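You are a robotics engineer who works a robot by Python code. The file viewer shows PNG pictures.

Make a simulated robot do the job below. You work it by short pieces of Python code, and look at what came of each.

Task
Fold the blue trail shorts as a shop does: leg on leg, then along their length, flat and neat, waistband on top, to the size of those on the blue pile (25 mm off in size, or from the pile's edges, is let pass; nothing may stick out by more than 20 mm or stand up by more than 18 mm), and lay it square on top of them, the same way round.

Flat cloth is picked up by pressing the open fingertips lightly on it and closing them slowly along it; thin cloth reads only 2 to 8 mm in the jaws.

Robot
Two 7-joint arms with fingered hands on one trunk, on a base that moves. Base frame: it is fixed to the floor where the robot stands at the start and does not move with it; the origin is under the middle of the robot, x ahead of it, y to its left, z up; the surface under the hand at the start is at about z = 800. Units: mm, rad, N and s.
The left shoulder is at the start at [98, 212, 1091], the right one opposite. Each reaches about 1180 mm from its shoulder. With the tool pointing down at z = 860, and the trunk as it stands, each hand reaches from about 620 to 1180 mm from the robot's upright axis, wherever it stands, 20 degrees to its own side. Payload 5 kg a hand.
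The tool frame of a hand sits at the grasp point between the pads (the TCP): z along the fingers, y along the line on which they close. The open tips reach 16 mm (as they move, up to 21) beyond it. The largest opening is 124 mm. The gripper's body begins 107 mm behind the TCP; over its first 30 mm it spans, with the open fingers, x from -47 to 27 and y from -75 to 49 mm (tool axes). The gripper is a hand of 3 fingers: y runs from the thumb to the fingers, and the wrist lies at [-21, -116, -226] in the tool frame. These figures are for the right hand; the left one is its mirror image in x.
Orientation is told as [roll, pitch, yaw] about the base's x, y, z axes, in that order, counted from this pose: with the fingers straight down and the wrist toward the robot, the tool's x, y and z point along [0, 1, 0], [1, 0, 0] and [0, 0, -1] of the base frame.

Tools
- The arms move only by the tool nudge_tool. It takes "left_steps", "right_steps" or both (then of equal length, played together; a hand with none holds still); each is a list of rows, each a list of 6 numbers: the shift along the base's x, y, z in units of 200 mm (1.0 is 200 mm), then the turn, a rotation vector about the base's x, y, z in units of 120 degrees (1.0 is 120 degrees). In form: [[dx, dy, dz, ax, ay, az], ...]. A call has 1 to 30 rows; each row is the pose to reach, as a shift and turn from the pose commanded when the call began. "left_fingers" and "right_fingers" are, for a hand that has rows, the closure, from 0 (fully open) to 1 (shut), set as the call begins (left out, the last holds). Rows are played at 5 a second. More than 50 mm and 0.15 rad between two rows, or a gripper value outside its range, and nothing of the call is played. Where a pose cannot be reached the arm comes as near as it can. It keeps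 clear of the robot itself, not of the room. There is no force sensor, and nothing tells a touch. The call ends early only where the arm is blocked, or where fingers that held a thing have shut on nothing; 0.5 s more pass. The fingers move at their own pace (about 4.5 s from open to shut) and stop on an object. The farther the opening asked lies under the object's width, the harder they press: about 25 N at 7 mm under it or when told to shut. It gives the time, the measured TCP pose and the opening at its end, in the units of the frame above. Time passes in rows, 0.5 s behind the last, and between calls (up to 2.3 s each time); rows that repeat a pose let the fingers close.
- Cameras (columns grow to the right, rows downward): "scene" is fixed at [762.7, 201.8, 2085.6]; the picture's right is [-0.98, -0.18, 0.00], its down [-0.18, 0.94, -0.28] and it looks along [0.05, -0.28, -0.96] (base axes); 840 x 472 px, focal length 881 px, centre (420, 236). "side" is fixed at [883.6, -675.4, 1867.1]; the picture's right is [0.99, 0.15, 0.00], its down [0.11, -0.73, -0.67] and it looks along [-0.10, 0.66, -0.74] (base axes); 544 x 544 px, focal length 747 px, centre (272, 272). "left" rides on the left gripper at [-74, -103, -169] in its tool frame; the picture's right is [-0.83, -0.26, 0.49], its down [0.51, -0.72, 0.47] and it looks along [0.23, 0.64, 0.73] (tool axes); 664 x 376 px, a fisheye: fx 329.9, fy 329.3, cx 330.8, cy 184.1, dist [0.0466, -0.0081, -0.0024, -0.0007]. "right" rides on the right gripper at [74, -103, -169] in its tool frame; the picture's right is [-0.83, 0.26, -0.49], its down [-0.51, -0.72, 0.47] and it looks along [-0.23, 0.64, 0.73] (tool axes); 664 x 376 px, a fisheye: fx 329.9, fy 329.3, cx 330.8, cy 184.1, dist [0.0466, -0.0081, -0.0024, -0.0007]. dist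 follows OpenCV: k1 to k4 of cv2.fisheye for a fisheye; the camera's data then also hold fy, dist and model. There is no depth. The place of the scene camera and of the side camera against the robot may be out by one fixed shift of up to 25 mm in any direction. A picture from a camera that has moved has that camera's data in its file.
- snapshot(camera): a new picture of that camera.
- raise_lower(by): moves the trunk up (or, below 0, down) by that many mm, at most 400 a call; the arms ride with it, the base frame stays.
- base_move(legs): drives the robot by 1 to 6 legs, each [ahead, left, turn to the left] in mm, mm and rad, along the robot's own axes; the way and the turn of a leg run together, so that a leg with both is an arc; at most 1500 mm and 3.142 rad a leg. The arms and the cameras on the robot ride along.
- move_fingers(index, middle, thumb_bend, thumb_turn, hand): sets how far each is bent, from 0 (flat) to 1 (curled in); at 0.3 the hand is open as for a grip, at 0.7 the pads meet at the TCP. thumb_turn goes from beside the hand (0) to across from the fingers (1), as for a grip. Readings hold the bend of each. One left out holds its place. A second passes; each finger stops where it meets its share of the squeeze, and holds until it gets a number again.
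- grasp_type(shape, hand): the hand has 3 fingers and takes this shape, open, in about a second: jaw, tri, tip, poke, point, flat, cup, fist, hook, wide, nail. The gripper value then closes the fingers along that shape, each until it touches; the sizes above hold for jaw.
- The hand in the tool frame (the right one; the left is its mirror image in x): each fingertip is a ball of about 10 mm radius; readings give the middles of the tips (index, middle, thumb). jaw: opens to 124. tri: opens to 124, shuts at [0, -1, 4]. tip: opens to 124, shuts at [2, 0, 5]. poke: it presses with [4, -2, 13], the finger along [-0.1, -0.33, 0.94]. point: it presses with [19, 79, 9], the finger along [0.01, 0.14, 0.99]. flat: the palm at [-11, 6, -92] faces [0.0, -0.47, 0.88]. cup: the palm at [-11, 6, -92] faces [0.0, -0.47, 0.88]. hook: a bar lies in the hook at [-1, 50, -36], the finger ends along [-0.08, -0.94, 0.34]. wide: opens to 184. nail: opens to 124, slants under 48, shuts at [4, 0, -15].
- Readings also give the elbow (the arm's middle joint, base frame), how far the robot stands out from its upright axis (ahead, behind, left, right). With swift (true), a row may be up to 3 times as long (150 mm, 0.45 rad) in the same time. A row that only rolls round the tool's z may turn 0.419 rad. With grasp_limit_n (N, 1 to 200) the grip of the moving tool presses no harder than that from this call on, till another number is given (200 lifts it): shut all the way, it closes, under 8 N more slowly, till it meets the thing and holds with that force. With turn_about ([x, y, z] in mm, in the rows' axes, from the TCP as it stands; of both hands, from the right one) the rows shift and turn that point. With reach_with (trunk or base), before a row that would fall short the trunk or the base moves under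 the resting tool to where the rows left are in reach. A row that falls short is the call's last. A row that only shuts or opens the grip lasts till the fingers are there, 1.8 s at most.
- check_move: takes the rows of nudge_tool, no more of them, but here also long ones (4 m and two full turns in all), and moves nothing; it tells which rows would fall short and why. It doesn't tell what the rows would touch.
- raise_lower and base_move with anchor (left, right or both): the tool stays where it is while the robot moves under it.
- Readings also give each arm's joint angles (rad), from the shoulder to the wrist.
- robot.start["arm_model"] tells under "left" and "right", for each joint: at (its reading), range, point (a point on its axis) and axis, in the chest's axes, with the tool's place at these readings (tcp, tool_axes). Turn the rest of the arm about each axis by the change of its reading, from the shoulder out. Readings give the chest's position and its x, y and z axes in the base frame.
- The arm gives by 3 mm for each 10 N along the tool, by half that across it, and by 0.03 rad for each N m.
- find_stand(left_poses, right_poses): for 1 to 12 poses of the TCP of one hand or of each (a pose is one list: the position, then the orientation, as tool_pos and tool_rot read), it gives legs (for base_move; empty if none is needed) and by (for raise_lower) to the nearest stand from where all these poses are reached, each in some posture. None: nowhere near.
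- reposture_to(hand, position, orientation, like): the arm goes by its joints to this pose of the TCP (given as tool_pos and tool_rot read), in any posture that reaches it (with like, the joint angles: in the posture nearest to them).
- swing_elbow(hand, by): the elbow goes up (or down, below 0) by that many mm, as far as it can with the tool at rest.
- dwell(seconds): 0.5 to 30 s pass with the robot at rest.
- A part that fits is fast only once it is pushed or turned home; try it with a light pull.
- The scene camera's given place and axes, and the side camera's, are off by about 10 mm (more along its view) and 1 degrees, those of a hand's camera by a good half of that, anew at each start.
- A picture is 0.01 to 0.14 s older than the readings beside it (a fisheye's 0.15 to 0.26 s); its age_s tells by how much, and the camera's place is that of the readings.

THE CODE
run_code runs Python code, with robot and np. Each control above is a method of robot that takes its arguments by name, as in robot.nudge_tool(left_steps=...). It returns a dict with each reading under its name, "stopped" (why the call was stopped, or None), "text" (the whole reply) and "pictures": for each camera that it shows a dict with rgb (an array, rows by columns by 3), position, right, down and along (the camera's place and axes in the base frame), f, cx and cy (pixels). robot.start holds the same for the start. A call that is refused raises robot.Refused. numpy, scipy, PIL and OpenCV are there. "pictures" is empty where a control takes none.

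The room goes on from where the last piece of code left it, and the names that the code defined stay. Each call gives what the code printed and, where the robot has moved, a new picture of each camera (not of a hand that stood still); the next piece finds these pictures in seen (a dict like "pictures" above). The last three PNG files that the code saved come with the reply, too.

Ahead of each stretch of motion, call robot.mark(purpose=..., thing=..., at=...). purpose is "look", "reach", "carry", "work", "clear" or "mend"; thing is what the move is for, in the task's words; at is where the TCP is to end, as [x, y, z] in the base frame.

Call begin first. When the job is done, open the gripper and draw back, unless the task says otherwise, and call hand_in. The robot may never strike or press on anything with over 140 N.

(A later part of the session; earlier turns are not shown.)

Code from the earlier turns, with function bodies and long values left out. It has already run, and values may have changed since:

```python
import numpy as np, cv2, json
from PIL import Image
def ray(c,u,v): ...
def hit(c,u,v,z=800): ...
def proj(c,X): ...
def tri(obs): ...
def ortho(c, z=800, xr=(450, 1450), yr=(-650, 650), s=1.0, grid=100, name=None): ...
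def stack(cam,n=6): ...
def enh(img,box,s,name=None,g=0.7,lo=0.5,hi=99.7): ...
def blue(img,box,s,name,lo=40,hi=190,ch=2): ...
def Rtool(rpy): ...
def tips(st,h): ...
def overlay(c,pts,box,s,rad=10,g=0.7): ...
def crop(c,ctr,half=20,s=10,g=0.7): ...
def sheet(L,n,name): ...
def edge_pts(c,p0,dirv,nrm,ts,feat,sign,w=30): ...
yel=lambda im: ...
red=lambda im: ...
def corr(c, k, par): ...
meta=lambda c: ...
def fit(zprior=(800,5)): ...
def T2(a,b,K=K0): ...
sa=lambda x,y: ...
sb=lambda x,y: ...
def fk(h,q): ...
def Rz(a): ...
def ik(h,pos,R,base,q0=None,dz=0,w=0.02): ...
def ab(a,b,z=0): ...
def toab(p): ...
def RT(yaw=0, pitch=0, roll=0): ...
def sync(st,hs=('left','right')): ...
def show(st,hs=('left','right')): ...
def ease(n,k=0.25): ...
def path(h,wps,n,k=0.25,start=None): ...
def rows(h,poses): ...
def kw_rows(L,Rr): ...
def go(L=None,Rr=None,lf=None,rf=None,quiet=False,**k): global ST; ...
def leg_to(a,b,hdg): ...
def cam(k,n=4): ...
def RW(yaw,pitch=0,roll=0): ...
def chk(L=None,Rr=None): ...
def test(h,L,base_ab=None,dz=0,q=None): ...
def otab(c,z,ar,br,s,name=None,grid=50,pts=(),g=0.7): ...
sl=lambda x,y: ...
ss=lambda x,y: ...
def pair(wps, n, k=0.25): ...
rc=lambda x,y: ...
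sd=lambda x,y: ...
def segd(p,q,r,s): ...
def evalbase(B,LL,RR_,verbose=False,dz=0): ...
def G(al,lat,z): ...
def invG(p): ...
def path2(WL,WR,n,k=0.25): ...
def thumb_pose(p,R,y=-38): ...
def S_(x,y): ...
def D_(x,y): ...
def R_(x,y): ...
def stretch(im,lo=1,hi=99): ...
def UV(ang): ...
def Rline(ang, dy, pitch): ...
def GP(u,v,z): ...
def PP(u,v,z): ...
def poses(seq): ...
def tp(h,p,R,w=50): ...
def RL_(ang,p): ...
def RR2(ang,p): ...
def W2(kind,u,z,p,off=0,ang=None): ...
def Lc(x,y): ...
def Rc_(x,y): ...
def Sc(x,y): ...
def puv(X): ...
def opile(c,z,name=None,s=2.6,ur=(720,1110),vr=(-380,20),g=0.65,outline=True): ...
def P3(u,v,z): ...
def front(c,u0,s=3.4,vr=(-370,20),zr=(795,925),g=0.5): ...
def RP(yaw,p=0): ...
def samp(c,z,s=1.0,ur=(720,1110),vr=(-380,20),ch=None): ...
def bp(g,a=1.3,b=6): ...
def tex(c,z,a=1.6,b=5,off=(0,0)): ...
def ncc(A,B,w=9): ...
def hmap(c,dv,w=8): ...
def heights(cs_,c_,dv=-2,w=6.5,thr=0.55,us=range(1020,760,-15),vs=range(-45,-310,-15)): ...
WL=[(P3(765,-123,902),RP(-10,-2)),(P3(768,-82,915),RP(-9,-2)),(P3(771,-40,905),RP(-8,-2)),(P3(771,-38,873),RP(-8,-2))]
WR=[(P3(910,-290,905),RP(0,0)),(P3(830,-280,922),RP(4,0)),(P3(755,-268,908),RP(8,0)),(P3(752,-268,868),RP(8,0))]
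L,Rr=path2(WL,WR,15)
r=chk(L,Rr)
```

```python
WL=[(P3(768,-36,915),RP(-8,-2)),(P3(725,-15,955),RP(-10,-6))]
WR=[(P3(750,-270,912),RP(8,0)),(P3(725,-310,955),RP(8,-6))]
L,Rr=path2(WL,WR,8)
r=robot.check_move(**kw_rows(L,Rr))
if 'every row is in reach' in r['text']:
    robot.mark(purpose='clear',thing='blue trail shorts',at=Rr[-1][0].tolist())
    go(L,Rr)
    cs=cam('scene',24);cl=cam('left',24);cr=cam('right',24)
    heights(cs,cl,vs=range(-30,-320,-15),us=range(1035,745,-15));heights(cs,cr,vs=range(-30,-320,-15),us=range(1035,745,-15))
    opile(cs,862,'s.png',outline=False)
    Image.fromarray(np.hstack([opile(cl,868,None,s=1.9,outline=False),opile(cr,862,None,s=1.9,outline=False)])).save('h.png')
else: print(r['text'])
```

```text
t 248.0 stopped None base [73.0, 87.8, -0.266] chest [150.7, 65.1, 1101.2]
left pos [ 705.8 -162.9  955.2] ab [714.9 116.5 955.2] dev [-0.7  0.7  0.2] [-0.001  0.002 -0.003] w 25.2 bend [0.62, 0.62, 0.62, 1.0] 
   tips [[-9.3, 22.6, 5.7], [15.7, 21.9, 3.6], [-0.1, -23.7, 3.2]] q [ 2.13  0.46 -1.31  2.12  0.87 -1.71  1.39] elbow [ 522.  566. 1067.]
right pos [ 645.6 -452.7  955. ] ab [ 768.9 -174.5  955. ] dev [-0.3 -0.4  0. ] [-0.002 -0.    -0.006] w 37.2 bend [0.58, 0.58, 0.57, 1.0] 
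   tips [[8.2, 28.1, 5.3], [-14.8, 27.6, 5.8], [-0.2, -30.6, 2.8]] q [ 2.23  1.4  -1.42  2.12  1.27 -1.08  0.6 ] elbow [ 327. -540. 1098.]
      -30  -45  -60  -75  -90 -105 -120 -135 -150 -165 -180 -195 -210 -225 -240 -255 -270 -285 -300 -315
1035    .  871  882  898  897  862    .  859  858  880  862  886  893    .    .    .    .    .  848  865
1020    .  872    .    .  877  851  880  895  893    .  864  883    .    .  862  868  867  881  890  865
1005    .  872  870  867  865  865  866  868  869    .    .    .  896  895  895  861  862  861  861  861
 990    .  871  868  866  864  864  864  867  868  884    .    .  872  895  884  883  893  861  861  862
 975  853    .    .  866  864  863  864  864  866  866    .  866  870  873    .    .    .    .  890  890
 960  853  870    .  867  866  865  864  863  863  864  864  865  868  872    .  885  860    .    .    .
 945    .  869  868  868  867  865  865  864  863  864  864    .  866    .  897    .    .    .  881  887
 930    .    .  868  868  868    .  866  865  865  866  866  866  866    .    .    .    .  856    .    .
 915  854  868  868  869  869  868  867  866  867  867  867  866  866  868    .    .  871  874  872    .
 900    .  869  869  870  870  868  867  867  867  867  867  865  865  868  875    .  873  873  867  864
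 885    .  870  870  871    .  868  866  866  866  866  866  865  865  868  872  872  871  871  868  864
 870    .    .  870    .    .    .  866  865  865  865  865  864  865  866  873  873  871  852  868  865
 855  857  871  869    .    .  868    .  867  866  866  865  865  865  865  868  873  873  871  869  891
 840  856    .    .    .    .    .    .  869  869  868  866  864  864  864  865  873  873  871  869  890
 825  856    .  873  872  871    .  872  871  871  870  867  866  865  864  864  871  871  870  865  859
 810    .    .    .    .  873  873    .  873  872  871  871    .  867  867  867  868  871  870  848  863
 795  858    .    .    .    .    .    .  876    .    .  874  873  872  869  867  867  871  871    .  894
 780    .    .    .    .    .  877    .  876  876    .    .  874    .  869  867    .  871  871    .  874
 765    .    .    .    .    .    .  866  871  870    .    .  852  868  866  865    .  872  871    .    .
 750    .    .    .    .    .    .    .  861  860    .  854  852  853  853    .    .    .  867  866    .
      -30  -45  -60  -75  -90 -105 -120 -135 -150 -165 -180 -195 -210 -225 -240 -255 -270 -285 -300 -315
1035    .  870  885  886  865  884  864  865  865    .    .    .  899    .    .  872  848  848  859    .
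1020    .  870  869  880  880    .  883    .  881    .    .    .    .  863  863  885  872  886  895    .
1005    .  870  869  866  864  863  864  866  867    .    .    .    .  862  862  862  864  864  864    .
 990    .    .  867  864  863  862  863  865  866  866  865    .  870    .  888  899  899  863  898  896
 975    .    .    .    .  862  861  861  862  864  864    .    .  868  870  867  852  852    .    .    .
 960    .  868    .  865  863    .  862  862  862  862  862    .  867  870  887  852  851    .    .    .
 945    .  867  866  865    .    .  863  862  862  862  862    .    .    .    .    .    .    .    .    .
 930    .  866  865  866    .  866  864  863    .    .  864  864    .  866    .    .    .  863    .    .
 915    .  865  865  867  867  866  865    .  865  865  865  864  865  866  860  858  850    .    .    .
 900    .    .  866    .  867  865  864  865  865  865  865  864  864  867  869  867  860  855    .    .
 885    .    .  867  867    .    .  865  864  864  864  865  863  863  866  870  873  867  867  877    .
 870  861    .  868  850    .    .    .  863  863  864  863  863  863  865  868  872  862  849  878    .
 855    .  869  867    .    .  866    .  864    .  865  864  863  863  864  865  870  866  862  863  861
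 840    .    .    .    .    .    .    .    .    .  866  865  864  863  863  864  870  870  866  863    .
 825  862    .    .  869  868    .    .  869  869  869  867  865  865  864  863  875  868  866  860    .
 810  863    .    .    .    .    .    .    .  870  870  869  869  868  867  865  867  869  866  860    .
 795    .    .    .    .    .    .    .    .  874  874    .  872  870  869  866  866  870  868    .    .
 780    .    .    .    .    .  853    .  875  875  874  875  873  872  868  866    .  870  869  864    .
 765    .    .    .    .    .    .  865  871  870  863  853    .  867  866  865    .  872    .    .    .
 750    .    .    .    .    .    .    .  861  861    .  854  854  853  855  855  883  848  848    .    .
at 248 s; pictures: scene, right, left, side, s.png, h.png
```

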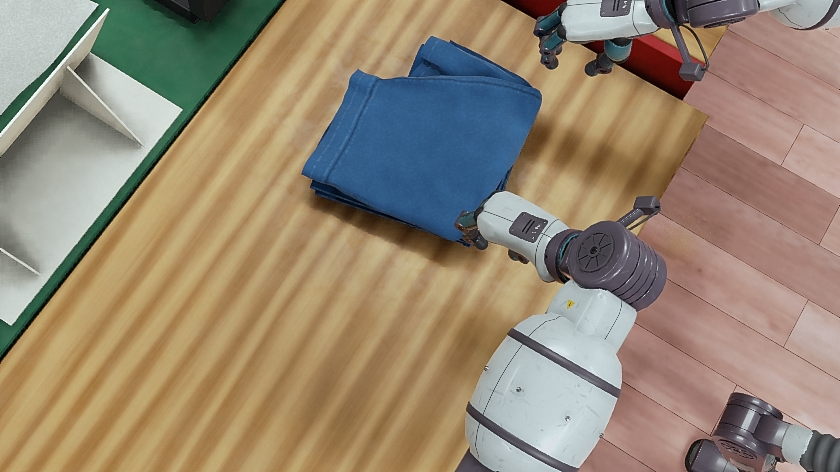

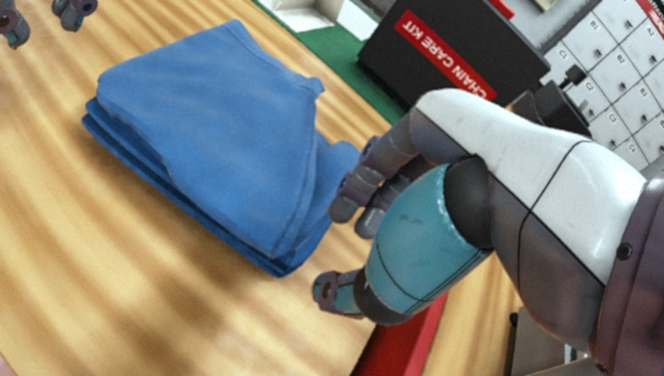

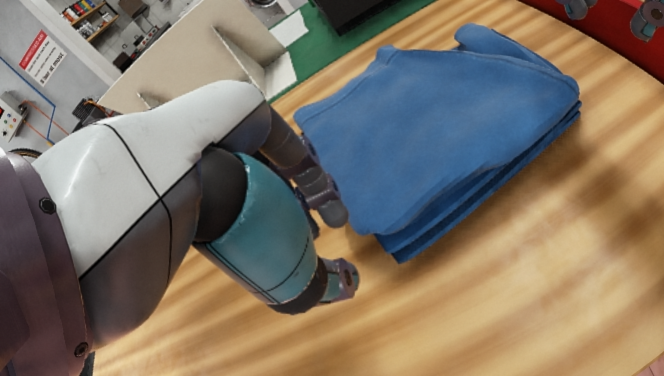

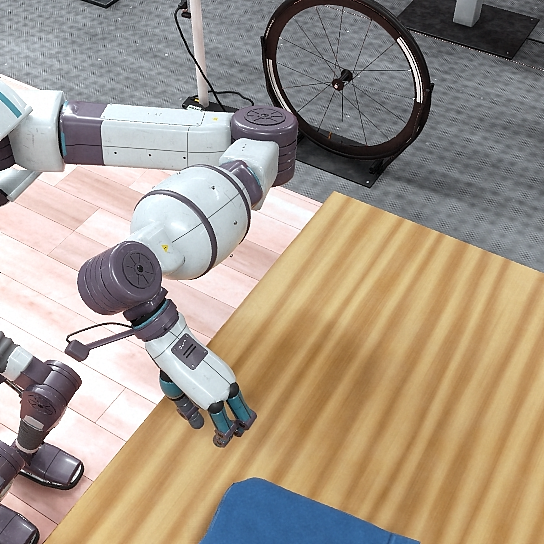

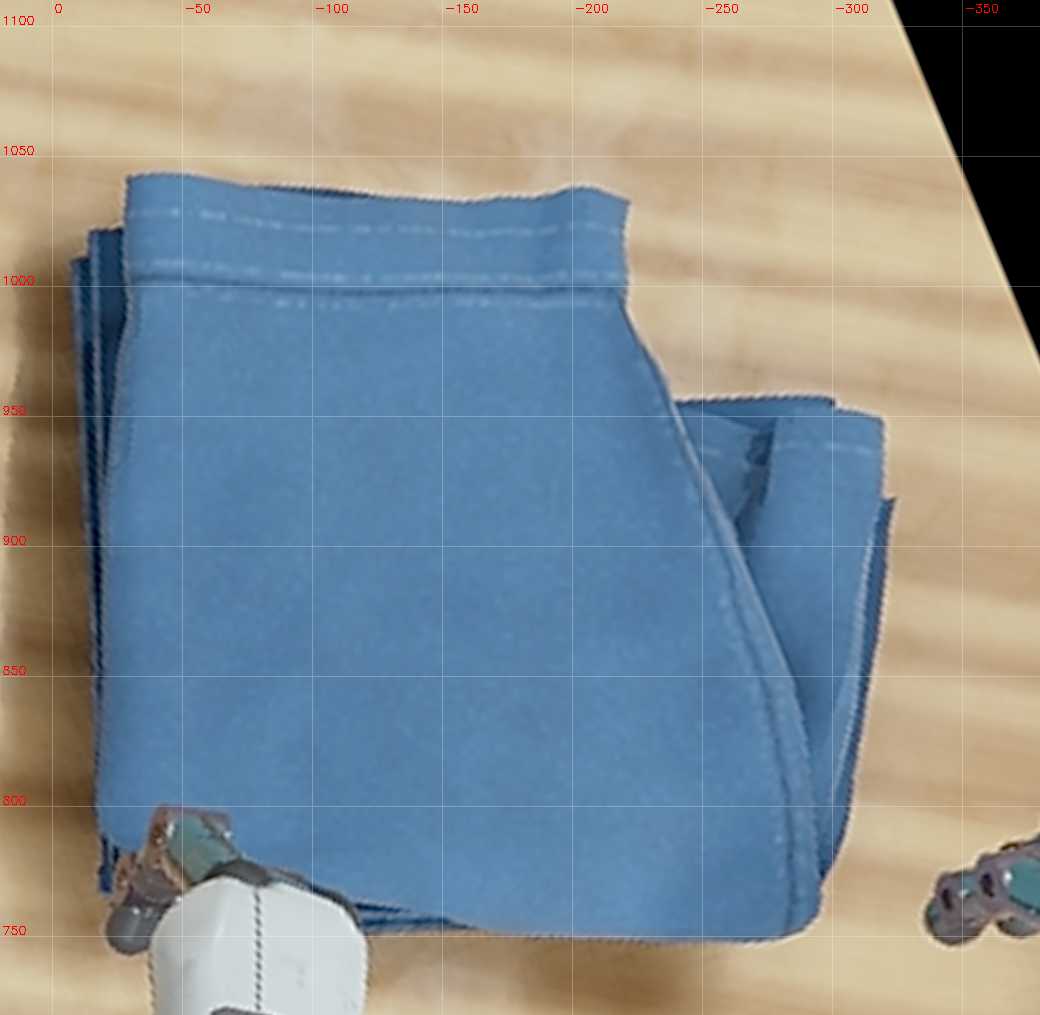

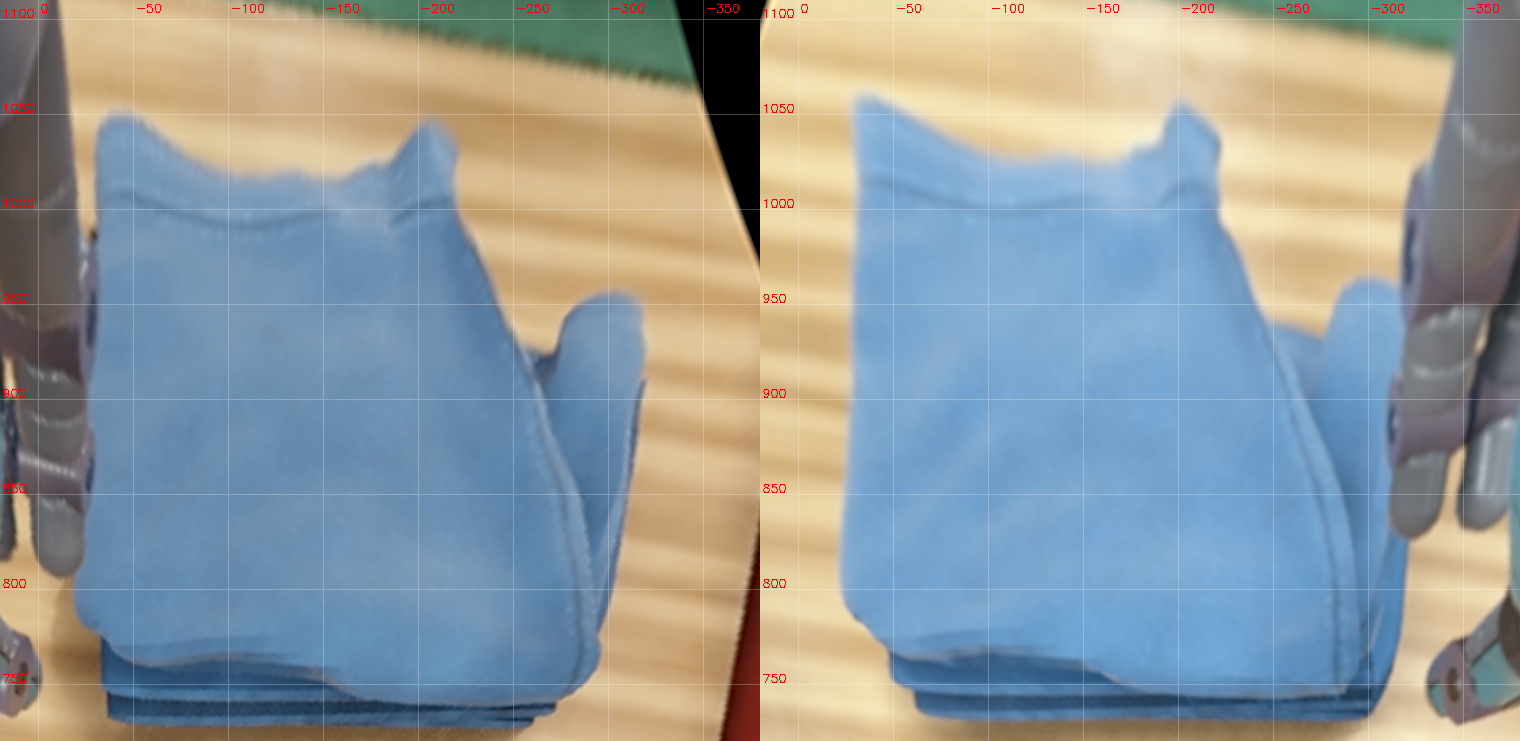

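```python
cs_b=cs;cl_b=cl
Rr=path('right',[(P3(700,-265,895),RP(2,-18)),(P3(700,-252,854),RP(0,-20))],9)
Rr+=[(P3(u,-252,852),RP(0,-20)) for u in (704,709,714,719,723,725)]
r=chk(None,Rr)
if 'every row is in reach' in r['text']:
    robot.mark(purpose='work',thing='blue trail shorts: square the fold with the pile',at=Rr[-1][0].tolist())
    go(None,Rr)
    cs=cam('scene',8);cl=cam('left',8)
    opile(cs,862,'s.png',outline=False)
    Image.fromarray(np.hstack([enh(cl_b['rgb'],(340,10,620,270),2.6,g=0.6),enh(cl['rgb'],(340,10,620,270),2.6,g=0.6)])).save('h.png')
```

```text
right max step 18.2 0.052
every row is in reach
right fingertips at the last pose, as now bent (base frame): [[687.0, -394.0, 857.0], [682.0, -416.0, 857.0], [631.0, -390.0, 839.0]]
t 251.5 stopped None base [73.0, 87.8, -0.266] chest [150.4, 65.4, 1102.2]
right pos [ 657.7 -395.2  852.2] ab [ 758.4 -116.7  852.2] dev [-0.1  0.3  0.2] [ 0.002 -0.    -0.003] w 37.2 bend [0.58, 0.58, 0.57, 1.0] 
   tips [[8.2, 28.1, 5.3], [-14.8, 27.6, 5.8], [-0.2, -30.6, 2.8]] q [ 2.03  1.39 -1.56  2.32  0.52 -0.95  1.24] elbow [ 333. -537. 1071.]
at 251 s; pictures: scene, right, side, s.png, h.png
```

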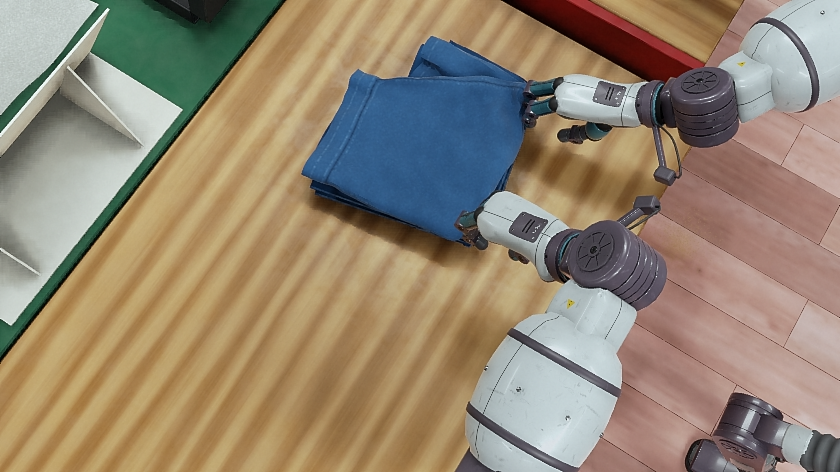

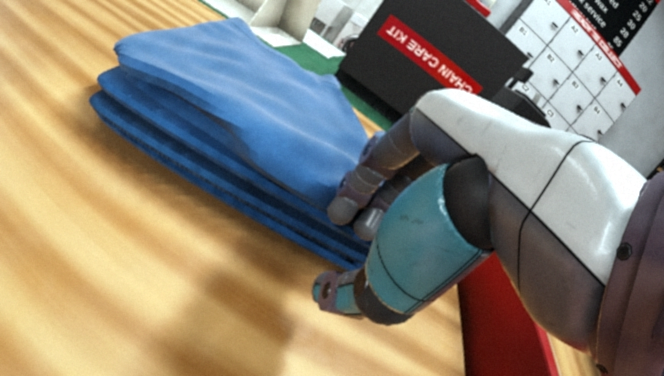

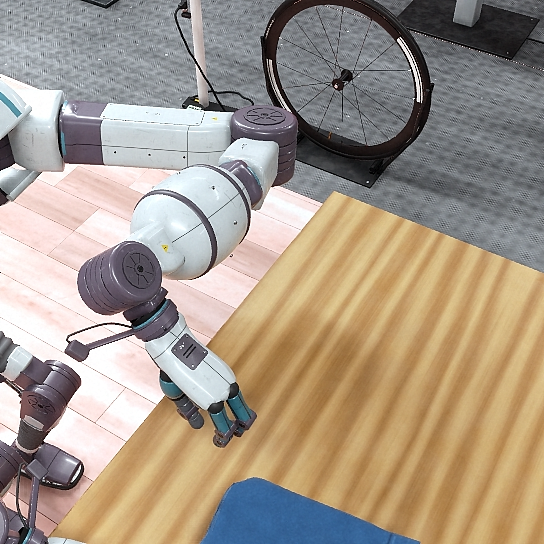

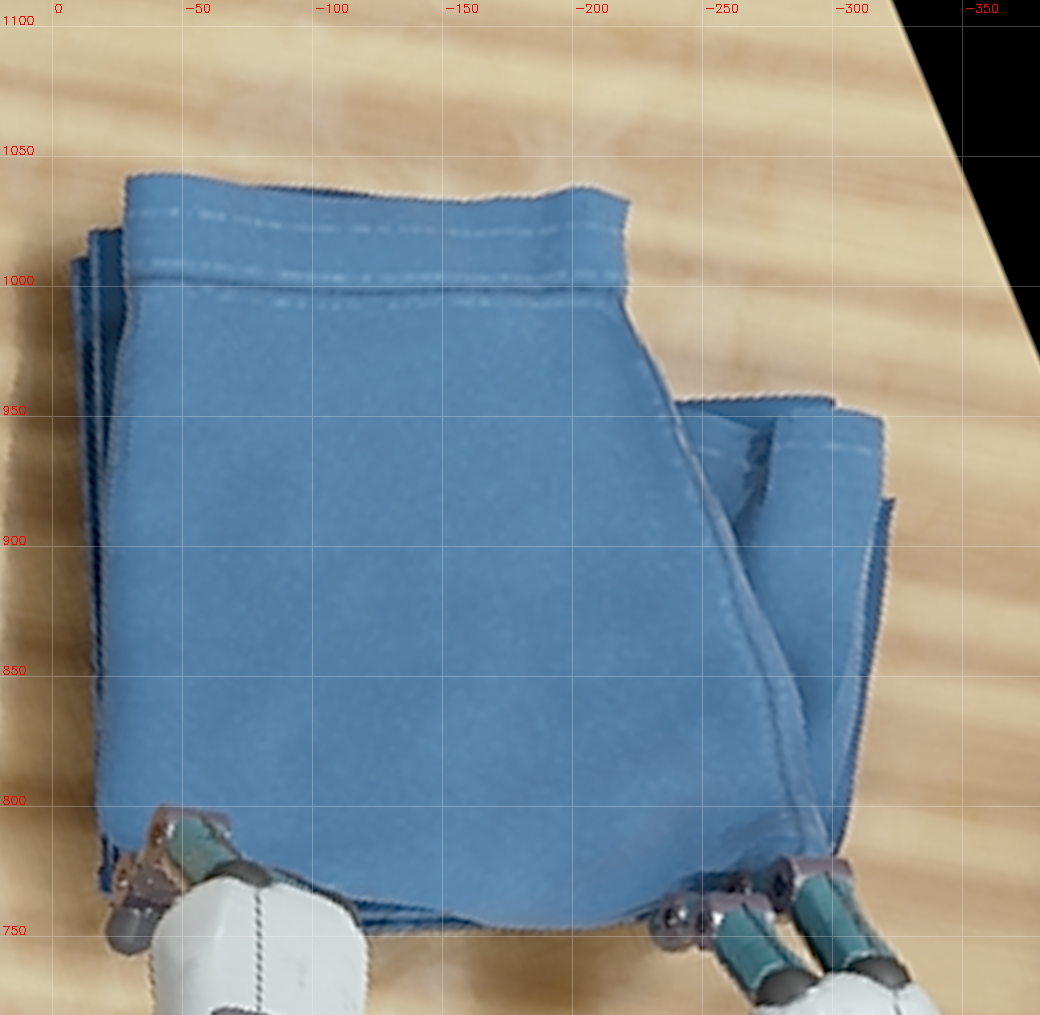

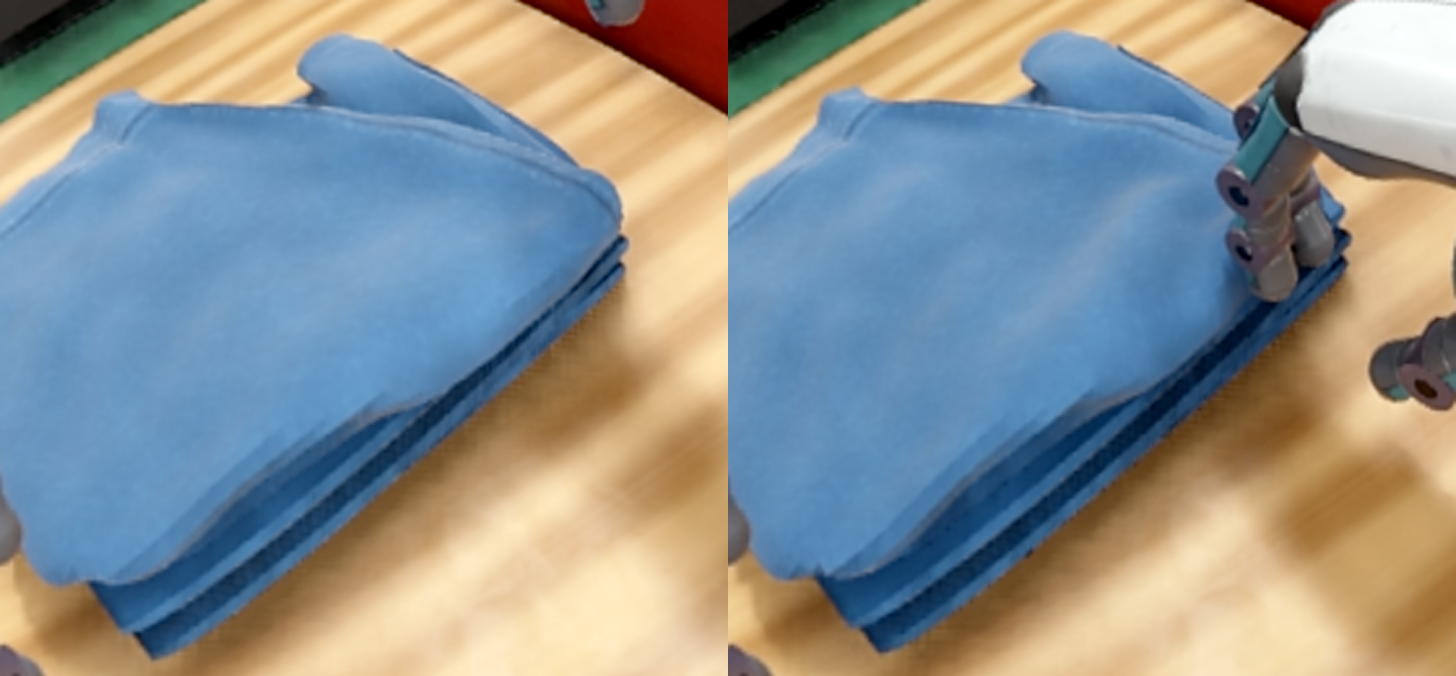

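```python
Rr=path('right',[(P3(706,-244,852),RP(0,-20)),(P3(701,-215,852),RP(0,-20)),(P3(703,-188,852),RP(0,-20))],6)
robot.mark(purpose='work',thing='blue trail shorts: square the fold with the pile',at=P3(721,-188,852).tolist())
go(None,Rr)
cs=cam('scene',16);cl=cam('left',16)
opile(cs,862,'s.png',outline=False)
heights(cs,cl,vs=range(-120,-320,-15),us=range(885,745,-15))
Image.fromarray(np.hstack([enh(cl_b['rgb'],(340,10,620,270),2.6,g=0.6),enh(cl['rgb'],(340,10,620,270),2.6,g=0.6)])).save('h.png')
```

```text
t 253.0 stopped None base [73.0, 87.8, -0.266] chest [150.9, 65.2, 1101.5]
right pos [ 649.7 -328.1  852.3] ab [725.6 -57.7 852.3] dev [0.3 0.3 0.3] [ 0.002  0.002 -0.003] w 37.0 bend [0.58, 0.58, 0.57, 1.0] 
   tips [[8.2, 28.1, 5.3], [-14.8, 27.6, 5.8], [-0.2, -30.6, 2.8]] q [ 2.04  1.3  -1.58  2.42  0.46 -1.11  1.35] elbow [ 373. -518. 1063.]
     -120 -135 -150 -165 -180 -195 -210 -225 -240 -255 -270 -285 -300 -315
 885  869  869  869  869  869  868  868  872    .  875  873  874  869  866
 870  869  868  868  869  868  868  869  870  876  875  874  855    .  893
 855  869  869  869  870  868  868  869  869  871  876  875  874    .  894
 840  871  871  872  871  869  868  867  868  869  876  875  874  868  894
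 825  874  874  874  873  871  869    .  868    .  874  874  873    .  859
 810  876  876  875  874  873    .  872    .    .  897  874  873    .    .
 795  879  880  879  878  878  878    .    .    .    .    .    .  898  898
 780  881  881  880  880    .    .    .    .    .    .    .    .    .    .
 765  870  876  876    .    .    .    .    .    .    .    .    .    .    .
 750    .    .    .    .    .    .    .    .    .    .    .    .    .    .
at 253 s; pictures: scene, right, side, s.png, h.png
```

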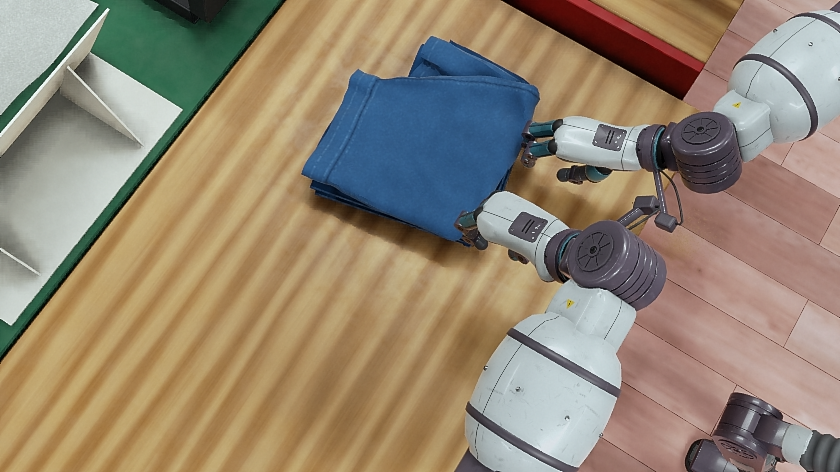

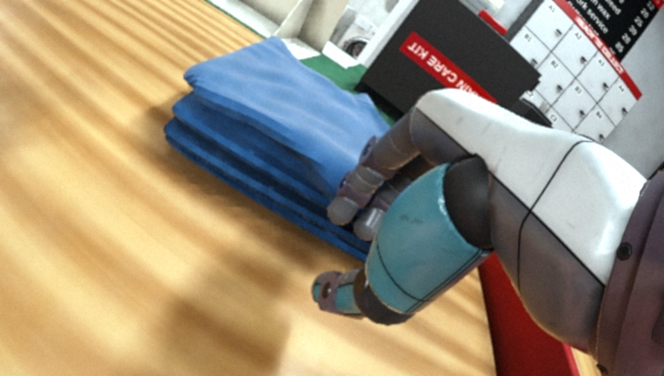

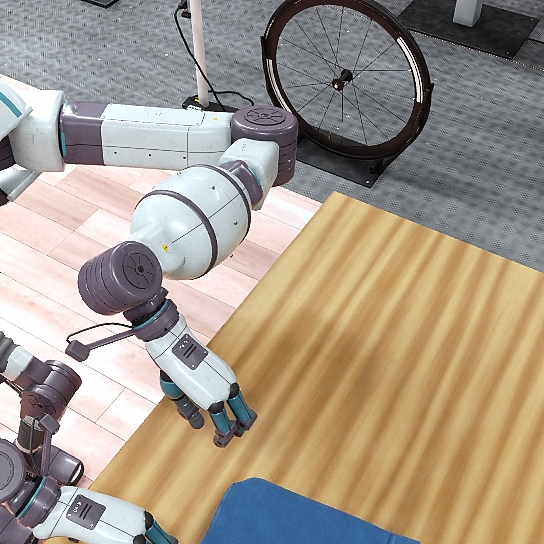

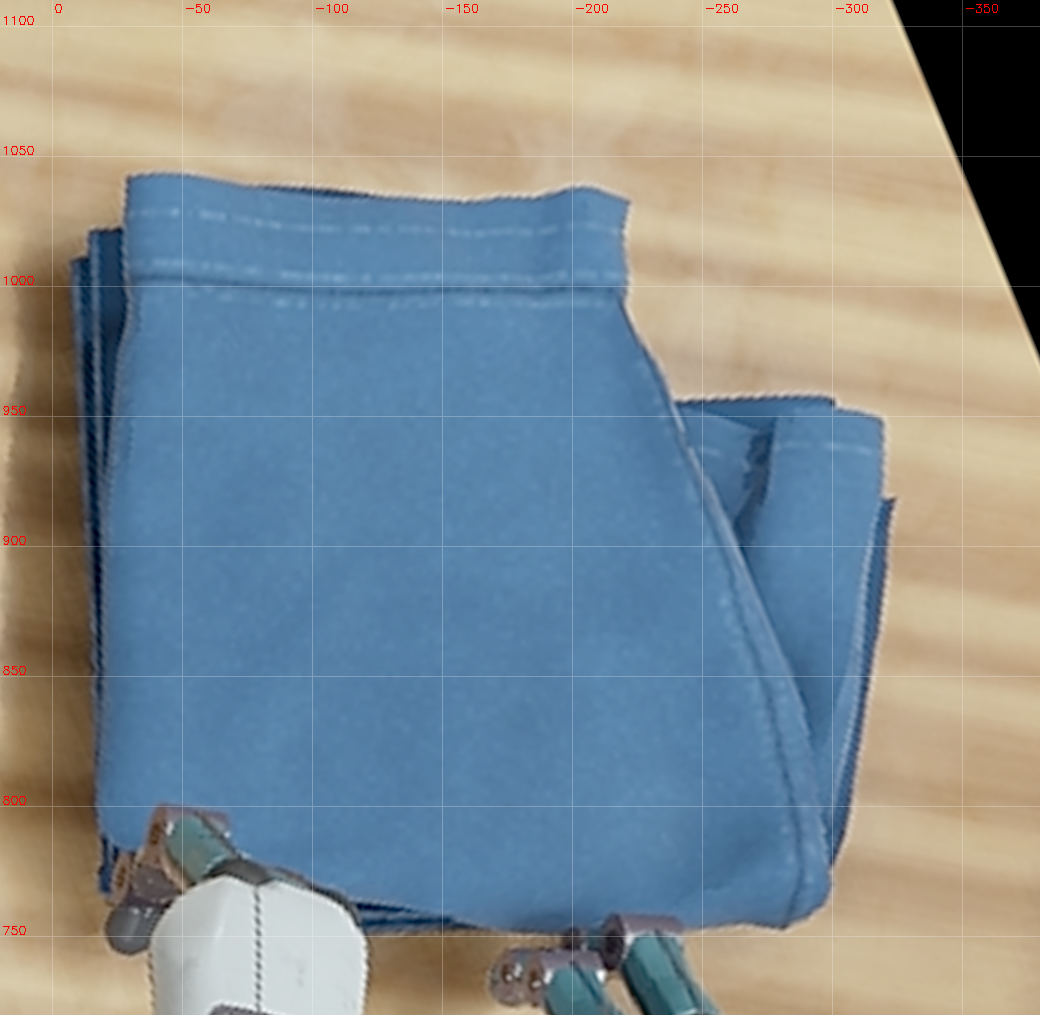

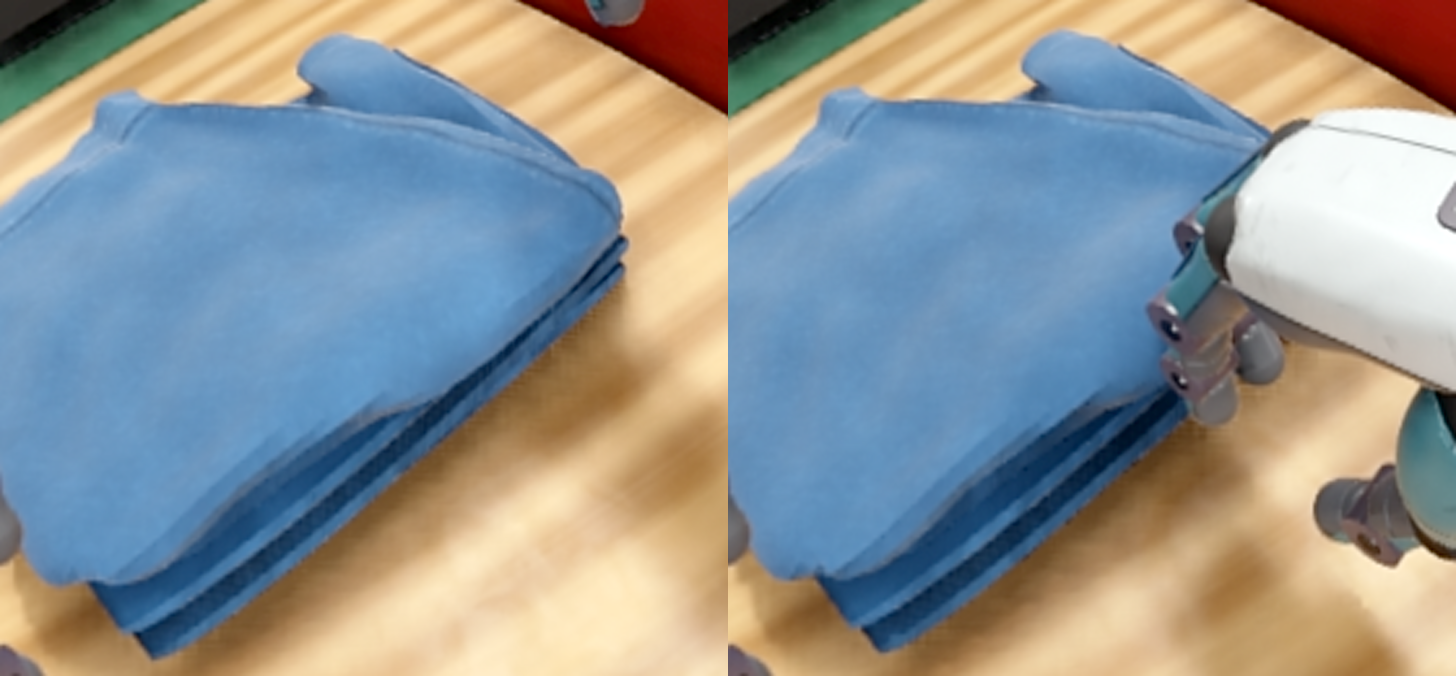

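```python
Rr=[(P3(u,-190,852),RP(0,-20)) for u in (708,714,719,723,726,727)]+[(P3(u,-191,z),RP(0,-20)) for u,z in ((724,852),(716,852),(706,854))]
robot.mark(purpose='work',thing='blue trail shorts: square the fold with the pile',at=P3(727,-190,852).tolist())
go(None,Rr,quiet=True)
WL=[(P3(705,15,970),RP(-12,-8)),(P3(672,50,985),RP(-14,-12))]
WR=[(P3(680,-225,900),RP(2,-18)),(P3(672,-300,975),RP(6,-12))]
L,Rr=path2(WL,WR,16)
r=robot.check_move(**kw_rows(L,Rr));print(r['text'])
if 'every row is in reach' in r['text']:
    robot.mark(purpose='clear',thing='folded blue trail shorts on the pile',at=Rr[-1][0].tolist())
    go(L,Rr,lf=0,rf=0)
    cs=cam('scene',24);cl=cam('left',24);cr=cam('right',24)
    heights(cs,cl,vs=range(-30,-320,-15),us=range(1020,745,-15));heights(cs,cr,vs=range(-30,-320,-15),us=range(1020,745,-15))
    opile(cs,862,'s.png',outline=False)
    Image.fromarray(np.hstack([opile(cl,866,None,s=1.9,outline=False),opile(cr,866,None,s=1.9,outline=False)])).save('h.png')
```

```text
every row is in reach
left fingertips at the last pose, as now bent (base frame): [[684.0, -107.0, 985.0], [695.0, -85.0, 986.0], [648.0, -80.0, 976.0]]
right fingertips at the last pose, as now bent (base frame): [[625.0, -427.0, 976.0], [623.0, -450.0, 976.0], [567.0, -429.0, 966.0]]
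t 258.8 stopped None base [73.0, 87.8, -0.266] chest [150.5, 65.0, 1102.0]
left pos [667.6 -89.4 984.5] ab [651.7 170.  984.5] dev [-0.3 -0.3 -0.5] [-0.002 -0.003  0.004] w 117.0 bend [0.3, 0.3, 0.34, 0.97] 
   tips [[-9.7, 70.0, 3.6], [16.1, 71.1, 5.1], [-0.2, -71.8, 2.0]] q [ 2.13  0.63 -1.26  2.36  0.86 -1.71  1.39] elbow [ 478.  631. 1075.]
right pos [ 596.3 -432.   975. ] ab [ 715.5 -174.   975. ] dev [ 0.2 -0.4  0. ] [ 0.003 -0.001 -0.005] w 116.8 bend [0.3, 0.3, 0.34, 0.97] 
   tips [[9.0, 69.5, 4.4], [-17.0, 70.7, 5.0], [0.2, -71.9, 2.2]] q [ 2.19  1.53 -1.35  2.3   1.18 -1.04  0.72] elbow [ 268. -557. 1098.]
      -30  -45  -60  -75  -90 -105 -120 -135 -150 -165 -180 -195 -210 -225 -240 -255 -270 -285 -300 -315
1020  848  874    .    .  899  855  889  888    .  874    .  881    .  894  875  895  863  895  885  858
1005    .  874    .  869  867  867  869  870    .    .    .    .    .  888  888  888  857  857  857  857
 990  863  873  870  868  866  866  867  869    .    .    .    .  875  888  887  887  885  857  857  857
 975  864  867    .    .    .    .  866  867  868    .    .  869    .    .  881    .    .    .  884  884
 960  860  872    .  869    .    .  866  866  866  866    .  867  871    .    .  878    .    .    .    .
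 945  864  872  870    .  869  868  867  866  866    .    .    .  869    .    .  889    .    .    .    .
 930  865  871  869  870  870    .  868  867    .  869    .    .  869  872    .    .  870  867    .  899
 915  868  869  869  871  871    .  869    .  869  870  870    .  869  871    .    .  872    .    .    .
 900  872  870  871  872  871  870  869  869  869  869  869    .  868  871    .  875  875    .    .    .
 885  872  872  871  872  870  870  869  869  869  868  868  867  867  870    .  875  875  873    .  855
 870  873  873  871  871  870  870  868  868  867  867  867  867    .  869  875  875  874  861    .    .
 855  874  874  871    .  872  870  868  868  868    .  867  867  867  868  870  875  875  874    .  899
 840  875  875  872    .    .  870    .    .    .  870  868  867  866  867  868  875  875  873  873  899
 825  861  875  875  873  872    .  873  873  873  871  869    .    .    .    .  873  873  872  856  859
 810  875  876  876  874  874  874  875    .  874    .    .    .    .    .    .    .  874    .    .  879
 795  875  876  876  876    .    .    .  880    .    .    .    .    .    .    .    .  875    .    .  880
 780    .  876  876    .  884    .    .  880  880  880    .  879    .  874    .  880  889    .    .  884
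 765    .    .    .  869  885    .    .  874  875    .  857  857  873  872  871    .  879  876    .    .
 750    .    .  862  861  895  897  860  859  859    .    .  848  874  853  852    .    .  898  876  854
      -30  -45  -60  -75  -90 -105 -120 -135 -150 -165 -180 -195 -210 -225 -240 -255 -270 -285 -300 -315
1020    .  872    .    .  852  853    .  858  858    .    .    .    .  897  858  897  865  865  887    .
1005    .  871  869  867  865  864  866  868  868    .    .    .  892  891  891  879  890  858  858    .
 990  897    .    .  865  864  863  864  866  876  875    .    .    .  870  890  891  890  889  889    .
 975    .    .    .    .    .    .  863  875  866  866    .    .  870  869    .  848    .    .    .    .
 960    .    .  867  866  865    .  864  863  864  863  864    .  866  857    .  878    .  898    .    .
 945    .    .    .    .    .    .  865  864  863    .    .    .  867  858    .  891    .  867    .    .
 930    .    .  867    .    .    .  865    .    .    .    .    .    .  867    .    .    .    .    .    .
 915    .    .    .  869  869    .    .    .    .  868  867  866  866  869  860    .    .    .    .    .
 900    .    .  867    .  869    .    .    .    .  867  866  865  866  869  874  862  862    .    .  865
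 885    .    .    .  869    .    .  866  866  866  866  866  865  865  868  875  875  869  871  868  865
 870    .    .  869    .    .    .  866  865  865  865  865  865  865  867  896  874  873  869  869  863
 855  862  871  869    .    .    .    .    .    .    .  865  865  865  866  867  872  875  869  848  848
 840    .  884    .    .    .    .    .    .    .  867  866  865  865  865  865  886  874  869  860    .
 825    .    .    .  882  860    .    .    .  870  869  867  866    .    .  865  882  872  867  860    .
 810    .  873  872  871    .    .  873    .    .    .    .    .    .  871    .  883  872  867  862  889
 795    .    .  872    .    .    .    .    .    .    .    .    .    .  873    .    .  879  874  864  888
 780    .    .    .    .  880    .    .  877    .    .    .    .    .  873    .  881  881  876  867  892
 765    .    .    .  879    .    .  868  872  873  860  857  856  871  870  851  882    .    .    .  894
 750    .    .    .  859  858  859  859  858  857    .    .  848    .  852  852    .    .    .    .    .
at 262 s; pictures: scene, right, left, side, s.png, h.png
```

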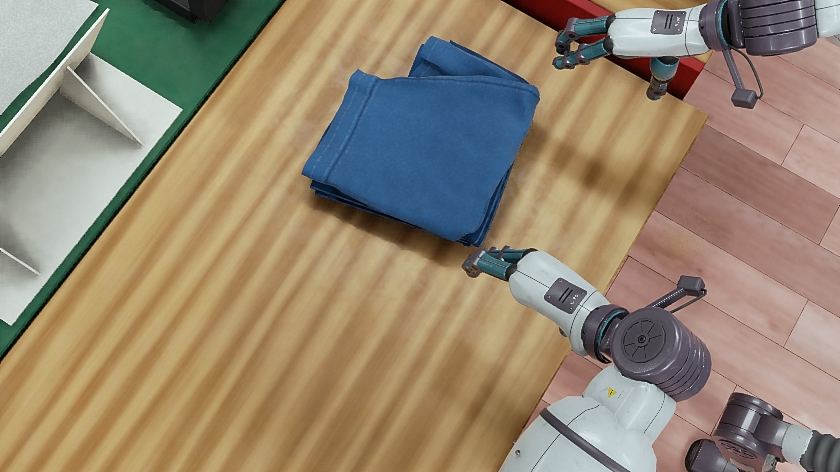

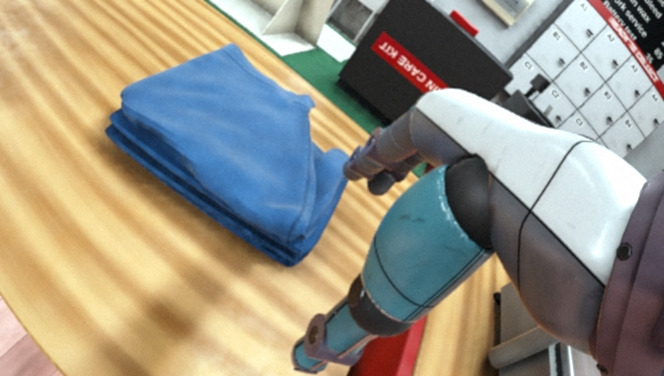

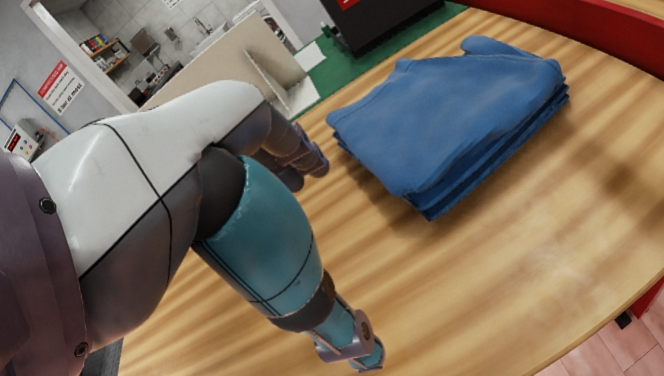

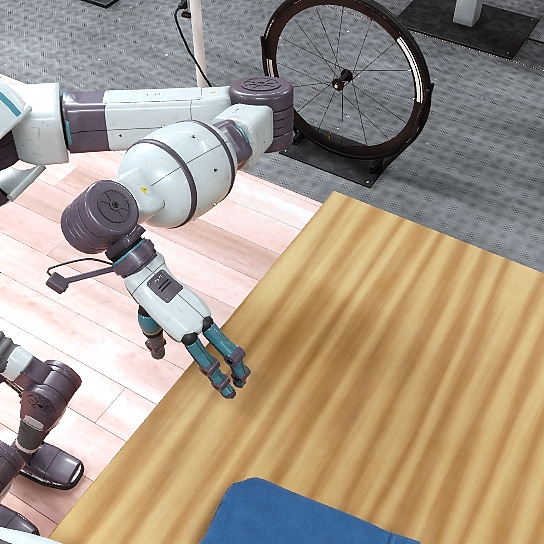

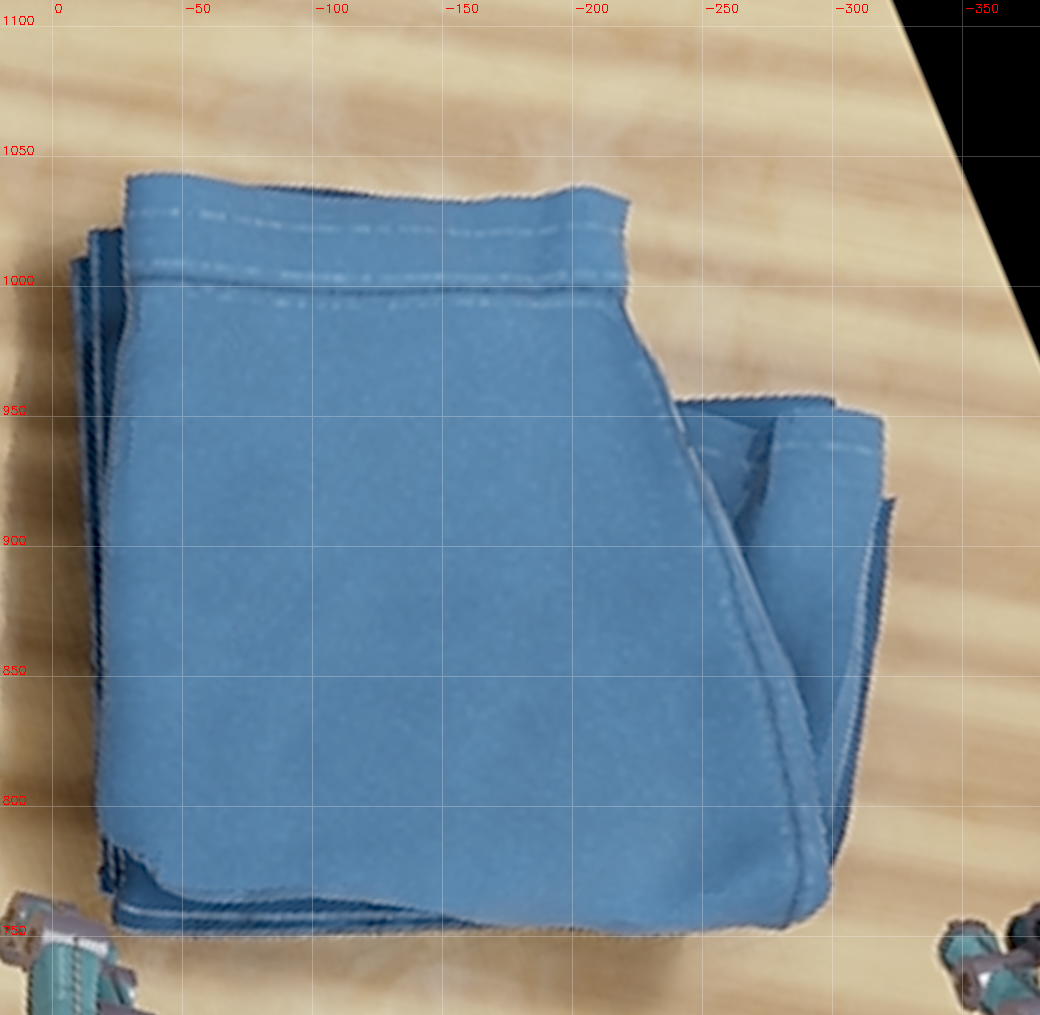

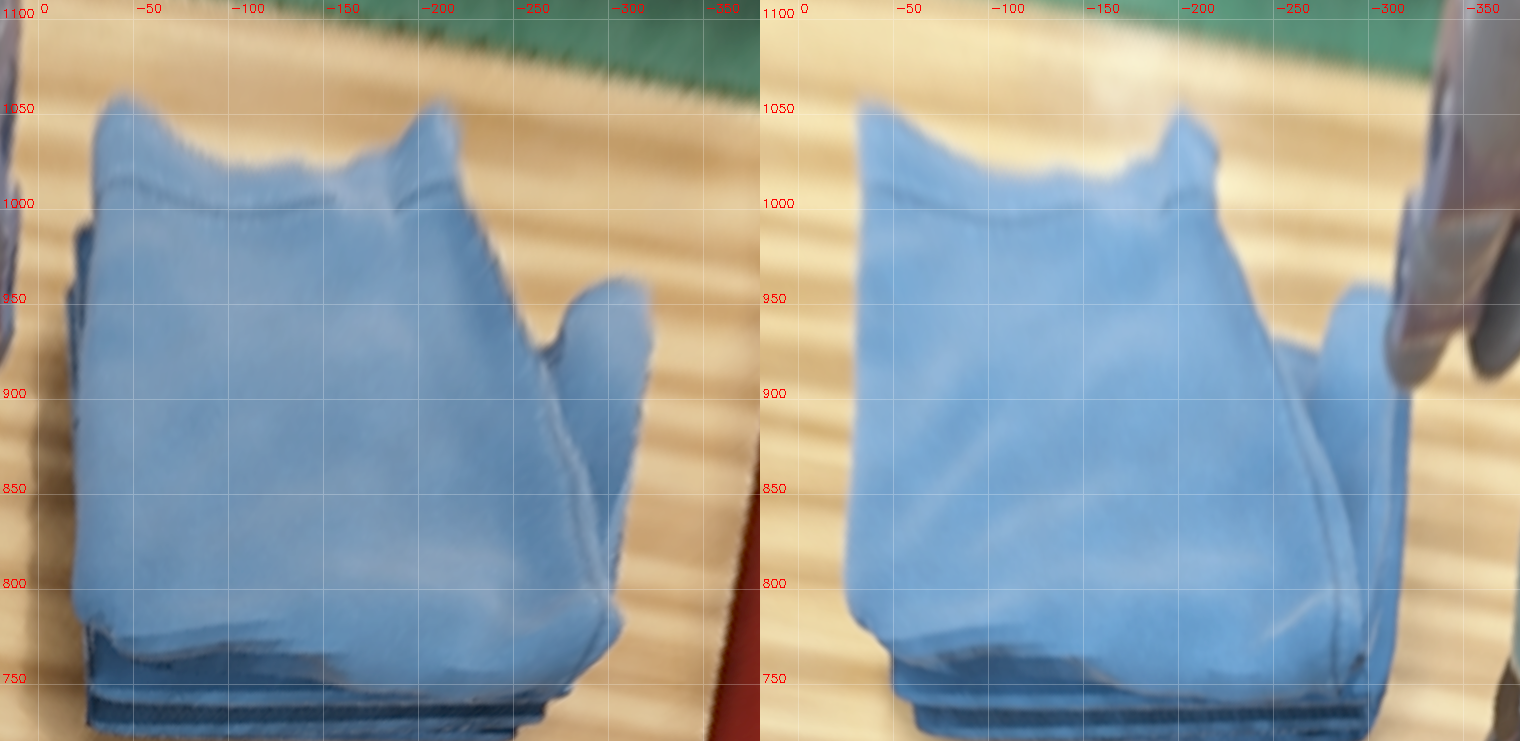

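```python
cs_c=cs
WL=[(P3(760,-35,935),RP(-8,-4)),(P3(779,-42,900),RP(-8,-2)),(P3(780,-42,872.5),RP(-8,-2))]
WR=[(P3(725,-275,935),RP(8,-3)),(P3(739,-271,902),RP(8,0)),(P3(746,-271,867.5),RP(8,0))]
L,Rr=path2(WL,WR,15)
L+=[L[-1]]+[(P3(u,-42,872.5),RP(-8,-2)) for u in (778,775,772,770,769)];Rr+=[Rr[-1]]*6
r=chk(L,Rr)
if 'every row is in reach' in r['text']:
    robot.mark(purpose='mend',thing='blue trail shorts: press the fold corner down and smooth them square',at=Rr[-1][0].tolist())
    go(L,Rr,lf=0.6,rf=0.6)
    cs=cam('scene',8)
    Image.fromarray(np.hstack([opile(cs_c,862,None,s=1.9,outline=False),opile(cs,862,None,s=1.9,outline=False)])).save('s.png')
```

```text
left max step 19.6 0.024
right max step 17.5 0.023
every row is in reach
left fingertips at the last pose, as now bent (base frame): [[807.0, -231.0, 871.0], [816.0, -208.0, 870.0], [676.0, -175.0, 868.0]]
right fingertips at the last pose, as now bent (base frame): [[745.0, -415.0, 863.0], [744.0, -440.0, 862.0], [603.0, -414.0, 866.0]]
t 268.2 stopped None base [73.0, 87.8, -0.266] chest [150.4, 65.3, 1101.8]
left pos [ 744.6 -199.   873.5] ab [764.5  97.8 873.5] dev [0.6 0.  1. ] [ 0.001 -0.006 -0.   ] w 51.0 bend [0.53, 0.54, 0.53, 1.0] 
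   tips [[-8.3, 34.6, 4.8], [15.6, 34.6, 5.2], [-0.9, -35.9, 3.1]] q [ 2.04  0.4  -1.39  1.95  0.8  -1.62  1.37] elbow [ 532.  538. 1027.]
right pos [ 674.1 -418.5  868.4] ab [ 782.4 -132.1  868.4] dev [-0.4 -0.1  0.9] [-0.004 -0.002 -0.006] w 50.1 bend [0.54, 0.54, 0.53, 1.0] 
   tips [[8.5, 33.8, 4.3], [-15.8, 33.8, 5.1], [0.1, -36.5, 2.9]] q [ 2.15  1.28 -1.51  2.08  1.17 -1.07  0.7 ] elbow [ 380. -515. 1085.]
at 268 s; pictures: scene, right, left, side, s.png
```

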